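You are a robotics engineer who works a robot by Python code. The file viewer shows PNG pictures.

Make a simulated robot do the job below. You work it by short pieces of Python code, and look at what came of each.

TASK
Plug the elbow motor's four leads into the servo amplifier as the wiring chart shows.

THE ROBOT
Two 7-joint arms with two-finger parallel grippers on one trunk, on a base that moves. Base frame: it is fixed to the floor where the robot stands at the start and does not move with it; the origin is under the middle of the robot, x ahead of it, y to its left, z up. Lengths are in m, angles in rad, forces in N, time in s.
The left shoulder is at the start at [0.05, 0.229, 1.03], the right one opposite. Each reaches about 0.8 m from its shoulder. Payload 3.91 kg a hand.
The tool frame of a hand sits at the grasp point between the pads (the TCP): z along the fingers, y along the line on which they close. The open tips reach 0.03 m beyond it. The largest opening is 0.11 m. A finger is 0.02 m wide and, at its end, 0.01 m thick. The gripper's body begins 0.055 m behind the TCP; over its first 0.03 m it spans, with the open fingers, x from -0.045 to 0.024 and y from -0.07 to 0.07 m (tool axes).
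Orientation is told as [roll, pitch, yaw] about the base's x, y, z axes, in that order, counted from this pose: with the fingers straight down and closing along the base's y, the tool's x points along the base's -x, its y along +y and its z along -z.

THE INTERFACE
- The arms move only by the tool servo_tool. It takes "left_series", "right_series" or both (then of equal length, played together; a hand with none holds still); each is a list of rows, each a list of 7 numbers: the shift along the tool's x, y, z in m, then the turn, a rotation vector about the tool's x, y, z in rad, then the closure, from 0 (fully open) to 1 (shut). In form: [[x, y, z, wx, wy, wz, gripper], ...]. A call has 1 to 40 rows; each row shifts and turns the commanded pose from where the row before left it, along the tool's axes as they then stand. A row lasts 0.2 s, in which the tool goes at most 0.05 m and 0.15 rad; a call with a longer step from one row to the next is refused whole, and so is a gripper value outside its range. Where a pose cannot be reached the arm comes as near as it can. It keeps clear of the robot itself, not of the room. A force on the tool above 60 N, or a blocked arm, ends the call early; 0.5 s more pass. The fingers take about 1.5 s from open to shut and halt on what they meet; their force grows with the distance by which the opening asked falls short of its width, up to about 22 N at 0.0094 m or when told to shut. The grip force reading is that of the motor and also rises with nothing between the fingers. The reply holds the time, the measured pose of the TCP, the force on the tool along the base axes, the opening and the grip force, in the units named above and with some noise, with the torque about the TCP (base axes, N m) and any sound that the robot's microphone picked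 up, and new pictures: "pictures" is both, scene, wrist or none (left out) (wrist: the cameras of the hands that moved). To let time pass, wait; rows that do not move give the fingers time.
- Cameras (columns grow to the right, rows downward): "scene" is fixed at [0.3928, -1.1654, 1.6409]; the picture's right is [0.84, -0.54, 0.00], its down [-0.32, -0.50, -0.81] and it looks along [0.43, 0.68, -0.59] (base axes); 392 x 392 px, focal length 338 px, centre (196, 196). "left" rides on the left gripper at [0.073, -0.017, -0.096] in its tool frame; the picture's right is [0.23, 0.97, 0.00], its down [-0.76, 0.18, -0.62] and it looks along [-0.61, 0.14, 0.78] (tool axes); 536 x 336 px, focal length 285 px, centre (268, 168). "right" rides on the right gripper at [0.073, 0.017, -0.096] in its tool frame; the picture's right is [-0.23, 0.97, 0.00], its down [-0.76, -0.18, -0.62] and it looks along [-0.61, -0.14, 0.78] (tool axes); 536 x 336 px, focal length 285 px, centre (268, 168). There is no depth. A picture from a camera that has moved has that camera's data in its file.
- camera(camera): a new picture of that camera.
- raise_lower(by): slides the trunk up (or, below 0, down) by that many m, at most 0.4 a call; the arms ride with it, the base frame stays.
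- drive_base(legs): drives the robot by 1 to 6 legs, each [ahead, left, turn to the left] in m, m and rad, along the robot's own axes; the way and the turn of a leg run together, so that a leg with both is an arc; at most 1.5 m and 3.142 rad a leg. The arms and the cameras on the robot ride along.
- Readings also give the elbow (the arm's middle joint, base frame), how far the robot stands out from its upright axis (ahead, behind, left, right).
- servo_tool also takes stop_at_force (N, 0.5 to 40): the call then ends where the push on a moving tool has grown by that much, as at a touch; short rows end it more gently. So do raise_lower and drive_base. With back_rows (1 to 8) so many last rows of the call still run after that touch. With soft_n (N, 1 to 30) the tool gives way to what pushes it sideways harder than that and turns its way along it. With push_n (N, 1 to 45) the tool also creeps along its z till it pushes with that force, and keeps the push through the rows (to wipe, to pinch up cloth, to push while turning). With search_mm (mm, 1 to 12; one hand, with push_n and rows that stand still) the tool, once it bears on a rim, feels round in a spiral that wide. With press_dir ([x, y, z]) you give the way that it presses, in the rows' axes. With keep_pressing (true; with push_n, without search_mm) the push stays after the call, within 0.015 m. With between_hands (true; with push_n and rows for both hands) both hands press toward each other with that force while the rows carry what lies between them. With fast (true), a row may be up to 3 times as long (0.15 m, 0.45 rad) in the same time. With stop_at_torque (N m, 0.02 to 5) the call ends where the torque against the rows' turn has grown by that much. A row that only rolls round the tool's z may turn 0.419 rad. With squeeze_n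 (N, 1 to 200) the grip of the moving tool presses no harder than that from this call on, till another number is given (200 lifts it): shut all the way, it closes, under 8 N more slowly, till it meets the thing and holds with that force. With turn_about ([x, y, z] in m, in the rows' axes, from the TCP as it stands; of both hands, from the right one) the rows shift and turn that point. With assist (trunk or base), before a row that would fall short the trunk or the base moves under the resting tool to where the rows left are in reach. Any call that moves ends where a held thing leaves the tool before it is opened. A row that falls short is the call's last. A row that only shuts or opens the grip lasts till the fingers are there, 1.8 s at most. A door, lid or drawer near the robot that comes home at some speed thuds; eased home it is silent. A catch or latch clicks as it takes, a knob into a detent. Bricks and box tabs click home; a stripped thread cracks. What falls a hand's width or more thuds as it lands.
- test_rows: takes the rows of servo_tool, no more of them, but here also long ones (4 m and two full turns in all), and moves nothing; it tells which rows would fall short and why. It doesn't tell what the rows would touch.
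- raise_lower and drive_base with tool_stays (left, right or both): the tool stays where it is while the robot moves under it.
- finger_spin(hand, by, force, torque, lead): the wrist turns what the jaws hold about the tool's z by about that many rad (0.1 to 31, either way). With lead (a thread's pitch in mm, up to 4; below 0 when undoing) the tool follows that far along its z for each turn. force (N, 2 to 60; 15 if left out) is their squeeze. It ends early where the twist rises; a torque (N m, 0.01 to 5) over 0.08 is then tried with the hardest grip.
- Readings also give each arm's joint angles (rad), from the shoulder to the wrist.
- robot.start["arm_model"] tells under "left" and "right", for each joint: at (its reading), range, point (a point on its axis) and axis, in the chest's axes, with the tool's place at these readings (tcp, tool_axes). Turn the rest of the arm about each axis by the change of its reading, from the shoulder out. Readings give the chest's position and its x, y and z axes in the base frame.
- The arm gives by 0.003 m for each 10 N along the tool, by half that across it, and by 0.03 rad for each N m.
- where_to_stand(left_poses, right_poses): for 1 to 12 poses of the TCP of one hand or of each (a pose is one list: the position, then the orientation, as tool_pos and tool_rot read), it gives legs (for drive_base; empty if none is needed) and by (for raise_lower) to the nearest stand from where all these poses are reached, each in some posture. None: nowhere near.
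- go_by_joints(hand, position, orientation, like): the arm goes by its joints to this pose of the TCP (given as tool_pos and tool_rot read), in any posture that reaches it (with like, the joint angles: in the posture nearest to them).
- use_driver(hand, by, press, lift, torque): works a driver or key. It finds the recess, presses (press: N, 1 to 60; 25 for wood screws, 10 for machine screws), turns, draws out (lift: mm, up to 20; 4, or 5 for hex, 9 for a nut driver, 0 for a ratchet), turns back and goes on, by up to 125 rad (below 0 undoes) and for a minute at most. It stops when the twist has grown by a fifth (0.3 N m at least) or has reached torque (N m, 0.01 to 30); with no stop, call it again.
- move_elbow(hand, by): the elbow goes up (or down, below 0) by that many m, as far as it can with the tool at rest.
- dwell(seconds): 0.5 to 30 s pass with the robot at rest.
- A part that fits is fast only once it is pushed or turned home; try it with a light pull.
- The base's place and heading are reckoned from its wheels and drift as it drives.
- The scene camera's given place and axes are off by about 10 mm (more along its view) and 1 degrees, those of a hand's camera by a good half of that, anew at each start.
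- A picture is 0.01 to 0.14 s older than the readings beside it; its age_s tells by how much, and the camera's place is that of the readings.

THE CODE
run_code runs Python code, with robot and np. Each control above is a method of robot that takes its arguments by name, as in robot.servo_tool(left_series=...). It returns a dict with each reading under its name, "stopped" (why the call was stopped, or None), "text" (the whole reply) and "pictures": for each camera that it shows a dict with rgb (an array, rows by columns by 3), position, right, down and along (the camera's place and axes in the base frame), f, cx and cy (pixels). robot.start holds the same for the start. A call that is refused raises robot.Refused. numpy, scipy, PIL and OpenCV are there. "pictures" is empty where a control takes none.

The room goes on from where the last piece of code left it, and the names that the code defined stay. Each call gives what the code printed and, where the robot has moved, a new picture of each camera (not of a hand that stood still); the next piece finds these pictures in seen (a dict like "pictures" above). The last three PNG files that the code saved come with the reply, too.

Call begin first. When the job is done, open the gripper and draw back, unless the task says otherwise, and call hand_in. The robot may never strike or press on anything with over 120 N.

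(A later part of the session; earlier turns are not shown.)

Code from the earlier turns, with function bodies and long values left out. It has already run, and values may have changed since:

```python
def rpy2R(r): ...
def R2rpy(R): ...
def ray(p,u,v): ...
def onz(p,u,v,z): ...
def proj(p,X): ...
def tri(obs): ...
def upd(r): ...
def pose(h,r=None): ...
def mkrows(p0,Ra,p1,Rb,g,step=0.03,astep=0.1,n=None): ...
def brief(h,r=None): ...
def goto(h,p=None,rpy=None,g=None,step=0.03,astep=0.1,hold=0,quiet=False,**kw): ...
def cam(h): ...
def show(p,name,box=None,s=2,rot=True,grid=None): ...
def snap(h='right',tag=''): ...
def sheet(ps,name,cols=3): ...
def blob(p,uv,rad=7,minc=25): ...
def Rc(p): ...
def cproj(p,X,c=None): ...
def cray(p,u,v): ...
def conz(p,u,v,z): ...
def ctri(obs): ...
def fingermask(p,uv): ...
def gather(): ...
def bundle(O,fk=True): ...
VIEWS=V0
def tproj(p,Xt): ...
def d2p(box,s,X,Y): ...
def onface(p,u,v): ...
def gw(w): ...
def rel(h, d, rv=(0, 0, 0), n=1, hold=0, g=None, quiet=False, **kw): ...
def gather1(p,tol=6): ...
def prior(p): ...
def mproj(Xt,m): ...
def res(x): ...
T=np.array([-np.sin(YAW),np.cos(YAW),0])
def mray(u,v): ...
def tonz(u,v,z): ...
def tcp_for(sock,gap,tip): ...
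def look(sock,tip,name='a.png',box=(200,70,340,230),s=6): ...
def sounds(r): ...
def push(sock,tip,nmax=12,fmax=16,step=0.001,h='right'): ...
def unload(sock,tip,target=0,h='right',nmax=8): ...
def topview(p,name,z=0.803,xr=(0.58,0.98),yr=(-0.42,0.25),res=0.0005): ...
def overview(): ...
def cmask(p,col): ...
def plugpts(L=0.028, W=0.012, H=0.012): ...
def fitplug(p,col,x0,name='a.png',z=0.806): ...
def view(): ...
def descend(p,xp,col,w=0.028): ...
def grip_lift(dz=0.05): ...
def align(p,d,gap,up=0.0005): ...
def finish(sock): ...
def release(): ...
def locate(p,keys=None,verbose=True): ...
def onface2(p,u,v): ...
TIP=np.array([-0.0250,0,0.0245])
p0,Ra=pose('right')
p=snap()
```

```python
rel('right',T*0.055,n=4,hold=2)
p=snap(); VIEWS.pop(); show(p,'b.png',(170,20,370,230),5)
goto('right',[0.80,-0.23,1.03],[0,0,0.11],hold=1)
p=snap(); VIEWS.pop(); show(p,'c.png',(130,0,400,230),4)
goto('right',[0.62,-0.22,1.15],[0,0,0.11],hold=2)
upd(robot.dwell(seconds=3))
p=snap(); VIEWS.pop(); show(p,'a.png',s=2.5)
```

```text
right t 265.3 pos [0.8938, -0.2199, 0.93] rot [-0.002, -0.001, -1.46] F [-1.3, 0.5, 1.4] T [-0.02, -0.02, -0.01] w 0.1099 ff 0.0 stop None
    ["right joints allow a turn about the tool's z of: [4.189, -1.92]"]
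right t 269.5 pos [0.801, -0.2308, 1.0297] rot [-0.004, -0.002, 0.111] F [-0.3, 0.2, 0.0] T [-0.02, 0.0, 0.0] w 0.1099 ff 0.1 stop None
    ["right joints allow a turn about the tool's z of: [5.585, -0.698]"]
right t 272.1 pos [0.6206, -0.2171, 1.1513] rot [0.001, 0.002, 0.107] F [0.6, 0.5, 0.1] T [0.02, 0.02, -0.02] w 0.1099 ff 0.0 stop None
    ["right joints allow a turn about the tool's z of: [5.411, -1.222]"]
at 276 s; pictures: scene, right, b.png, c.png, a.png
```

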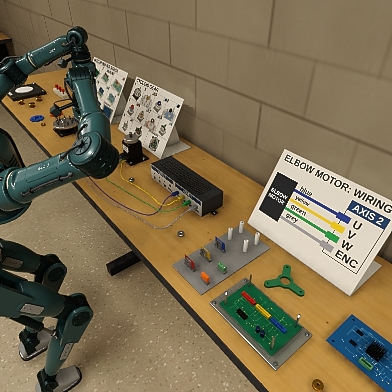

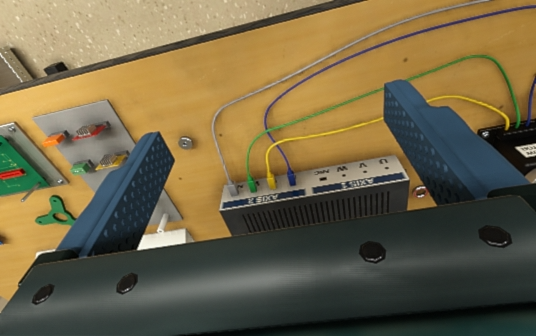

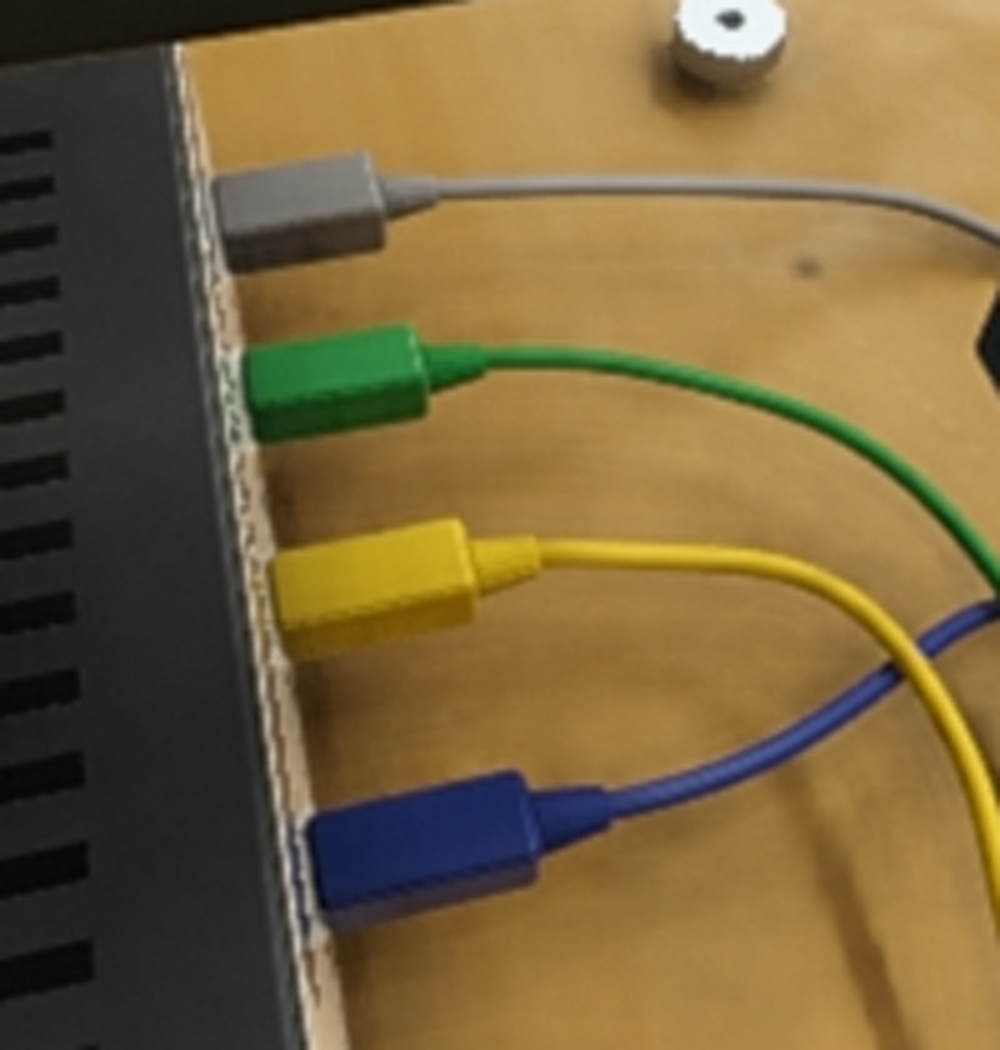

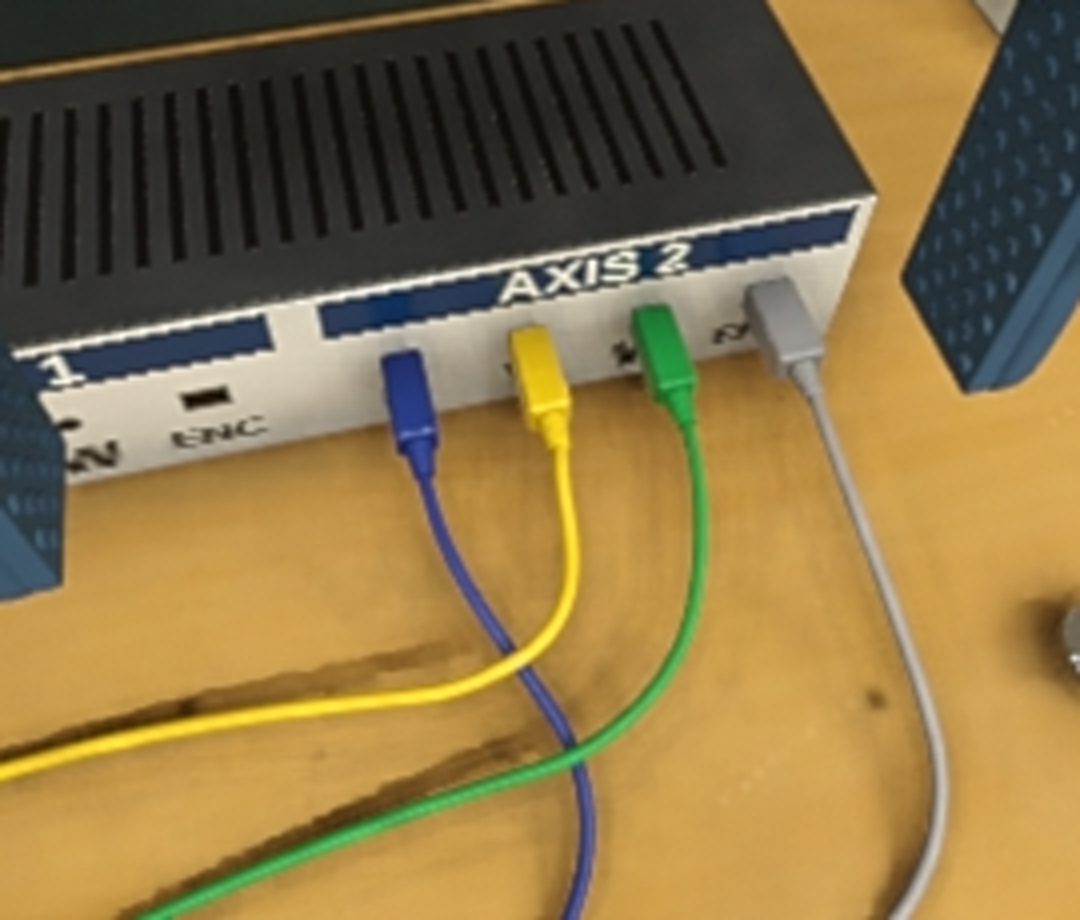

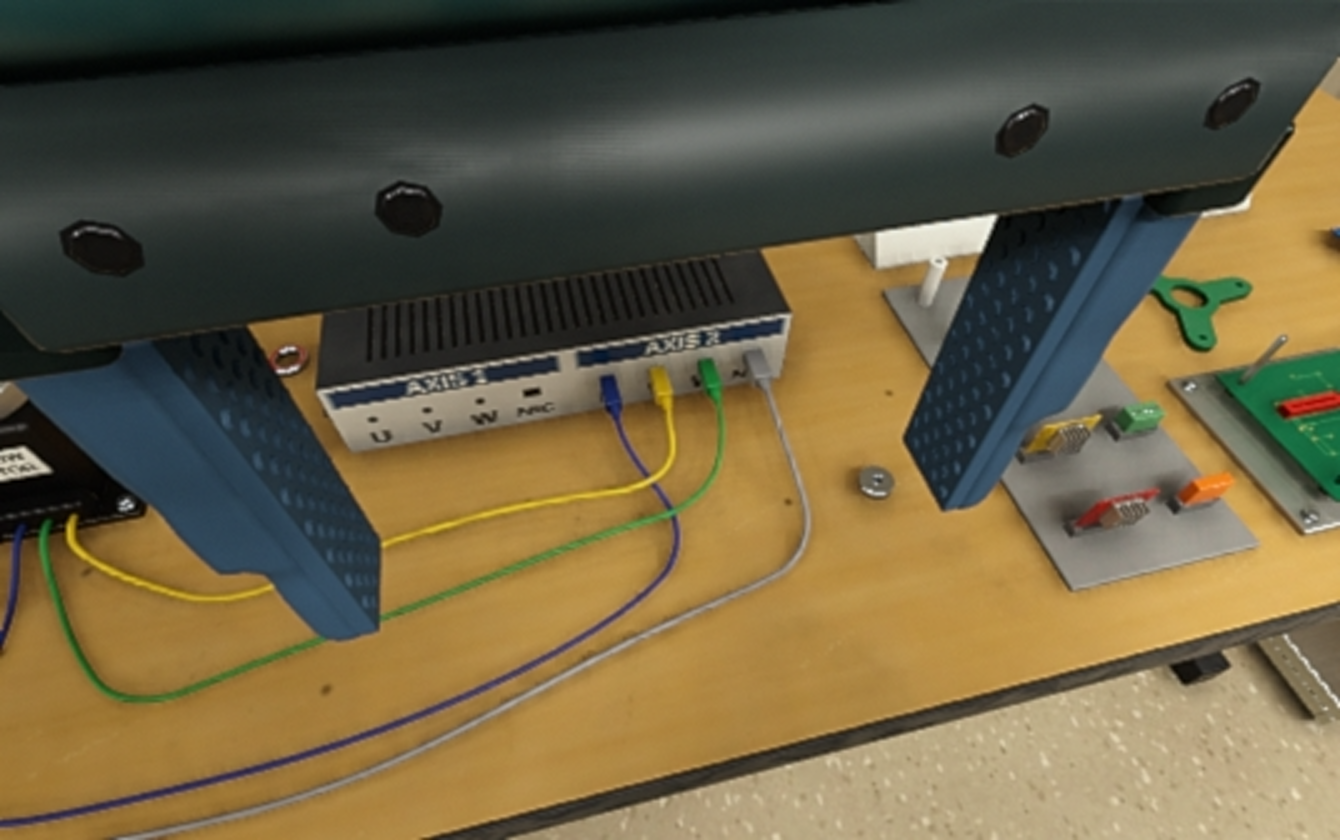

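Request:
hand_in()

```text
Handed in.
```

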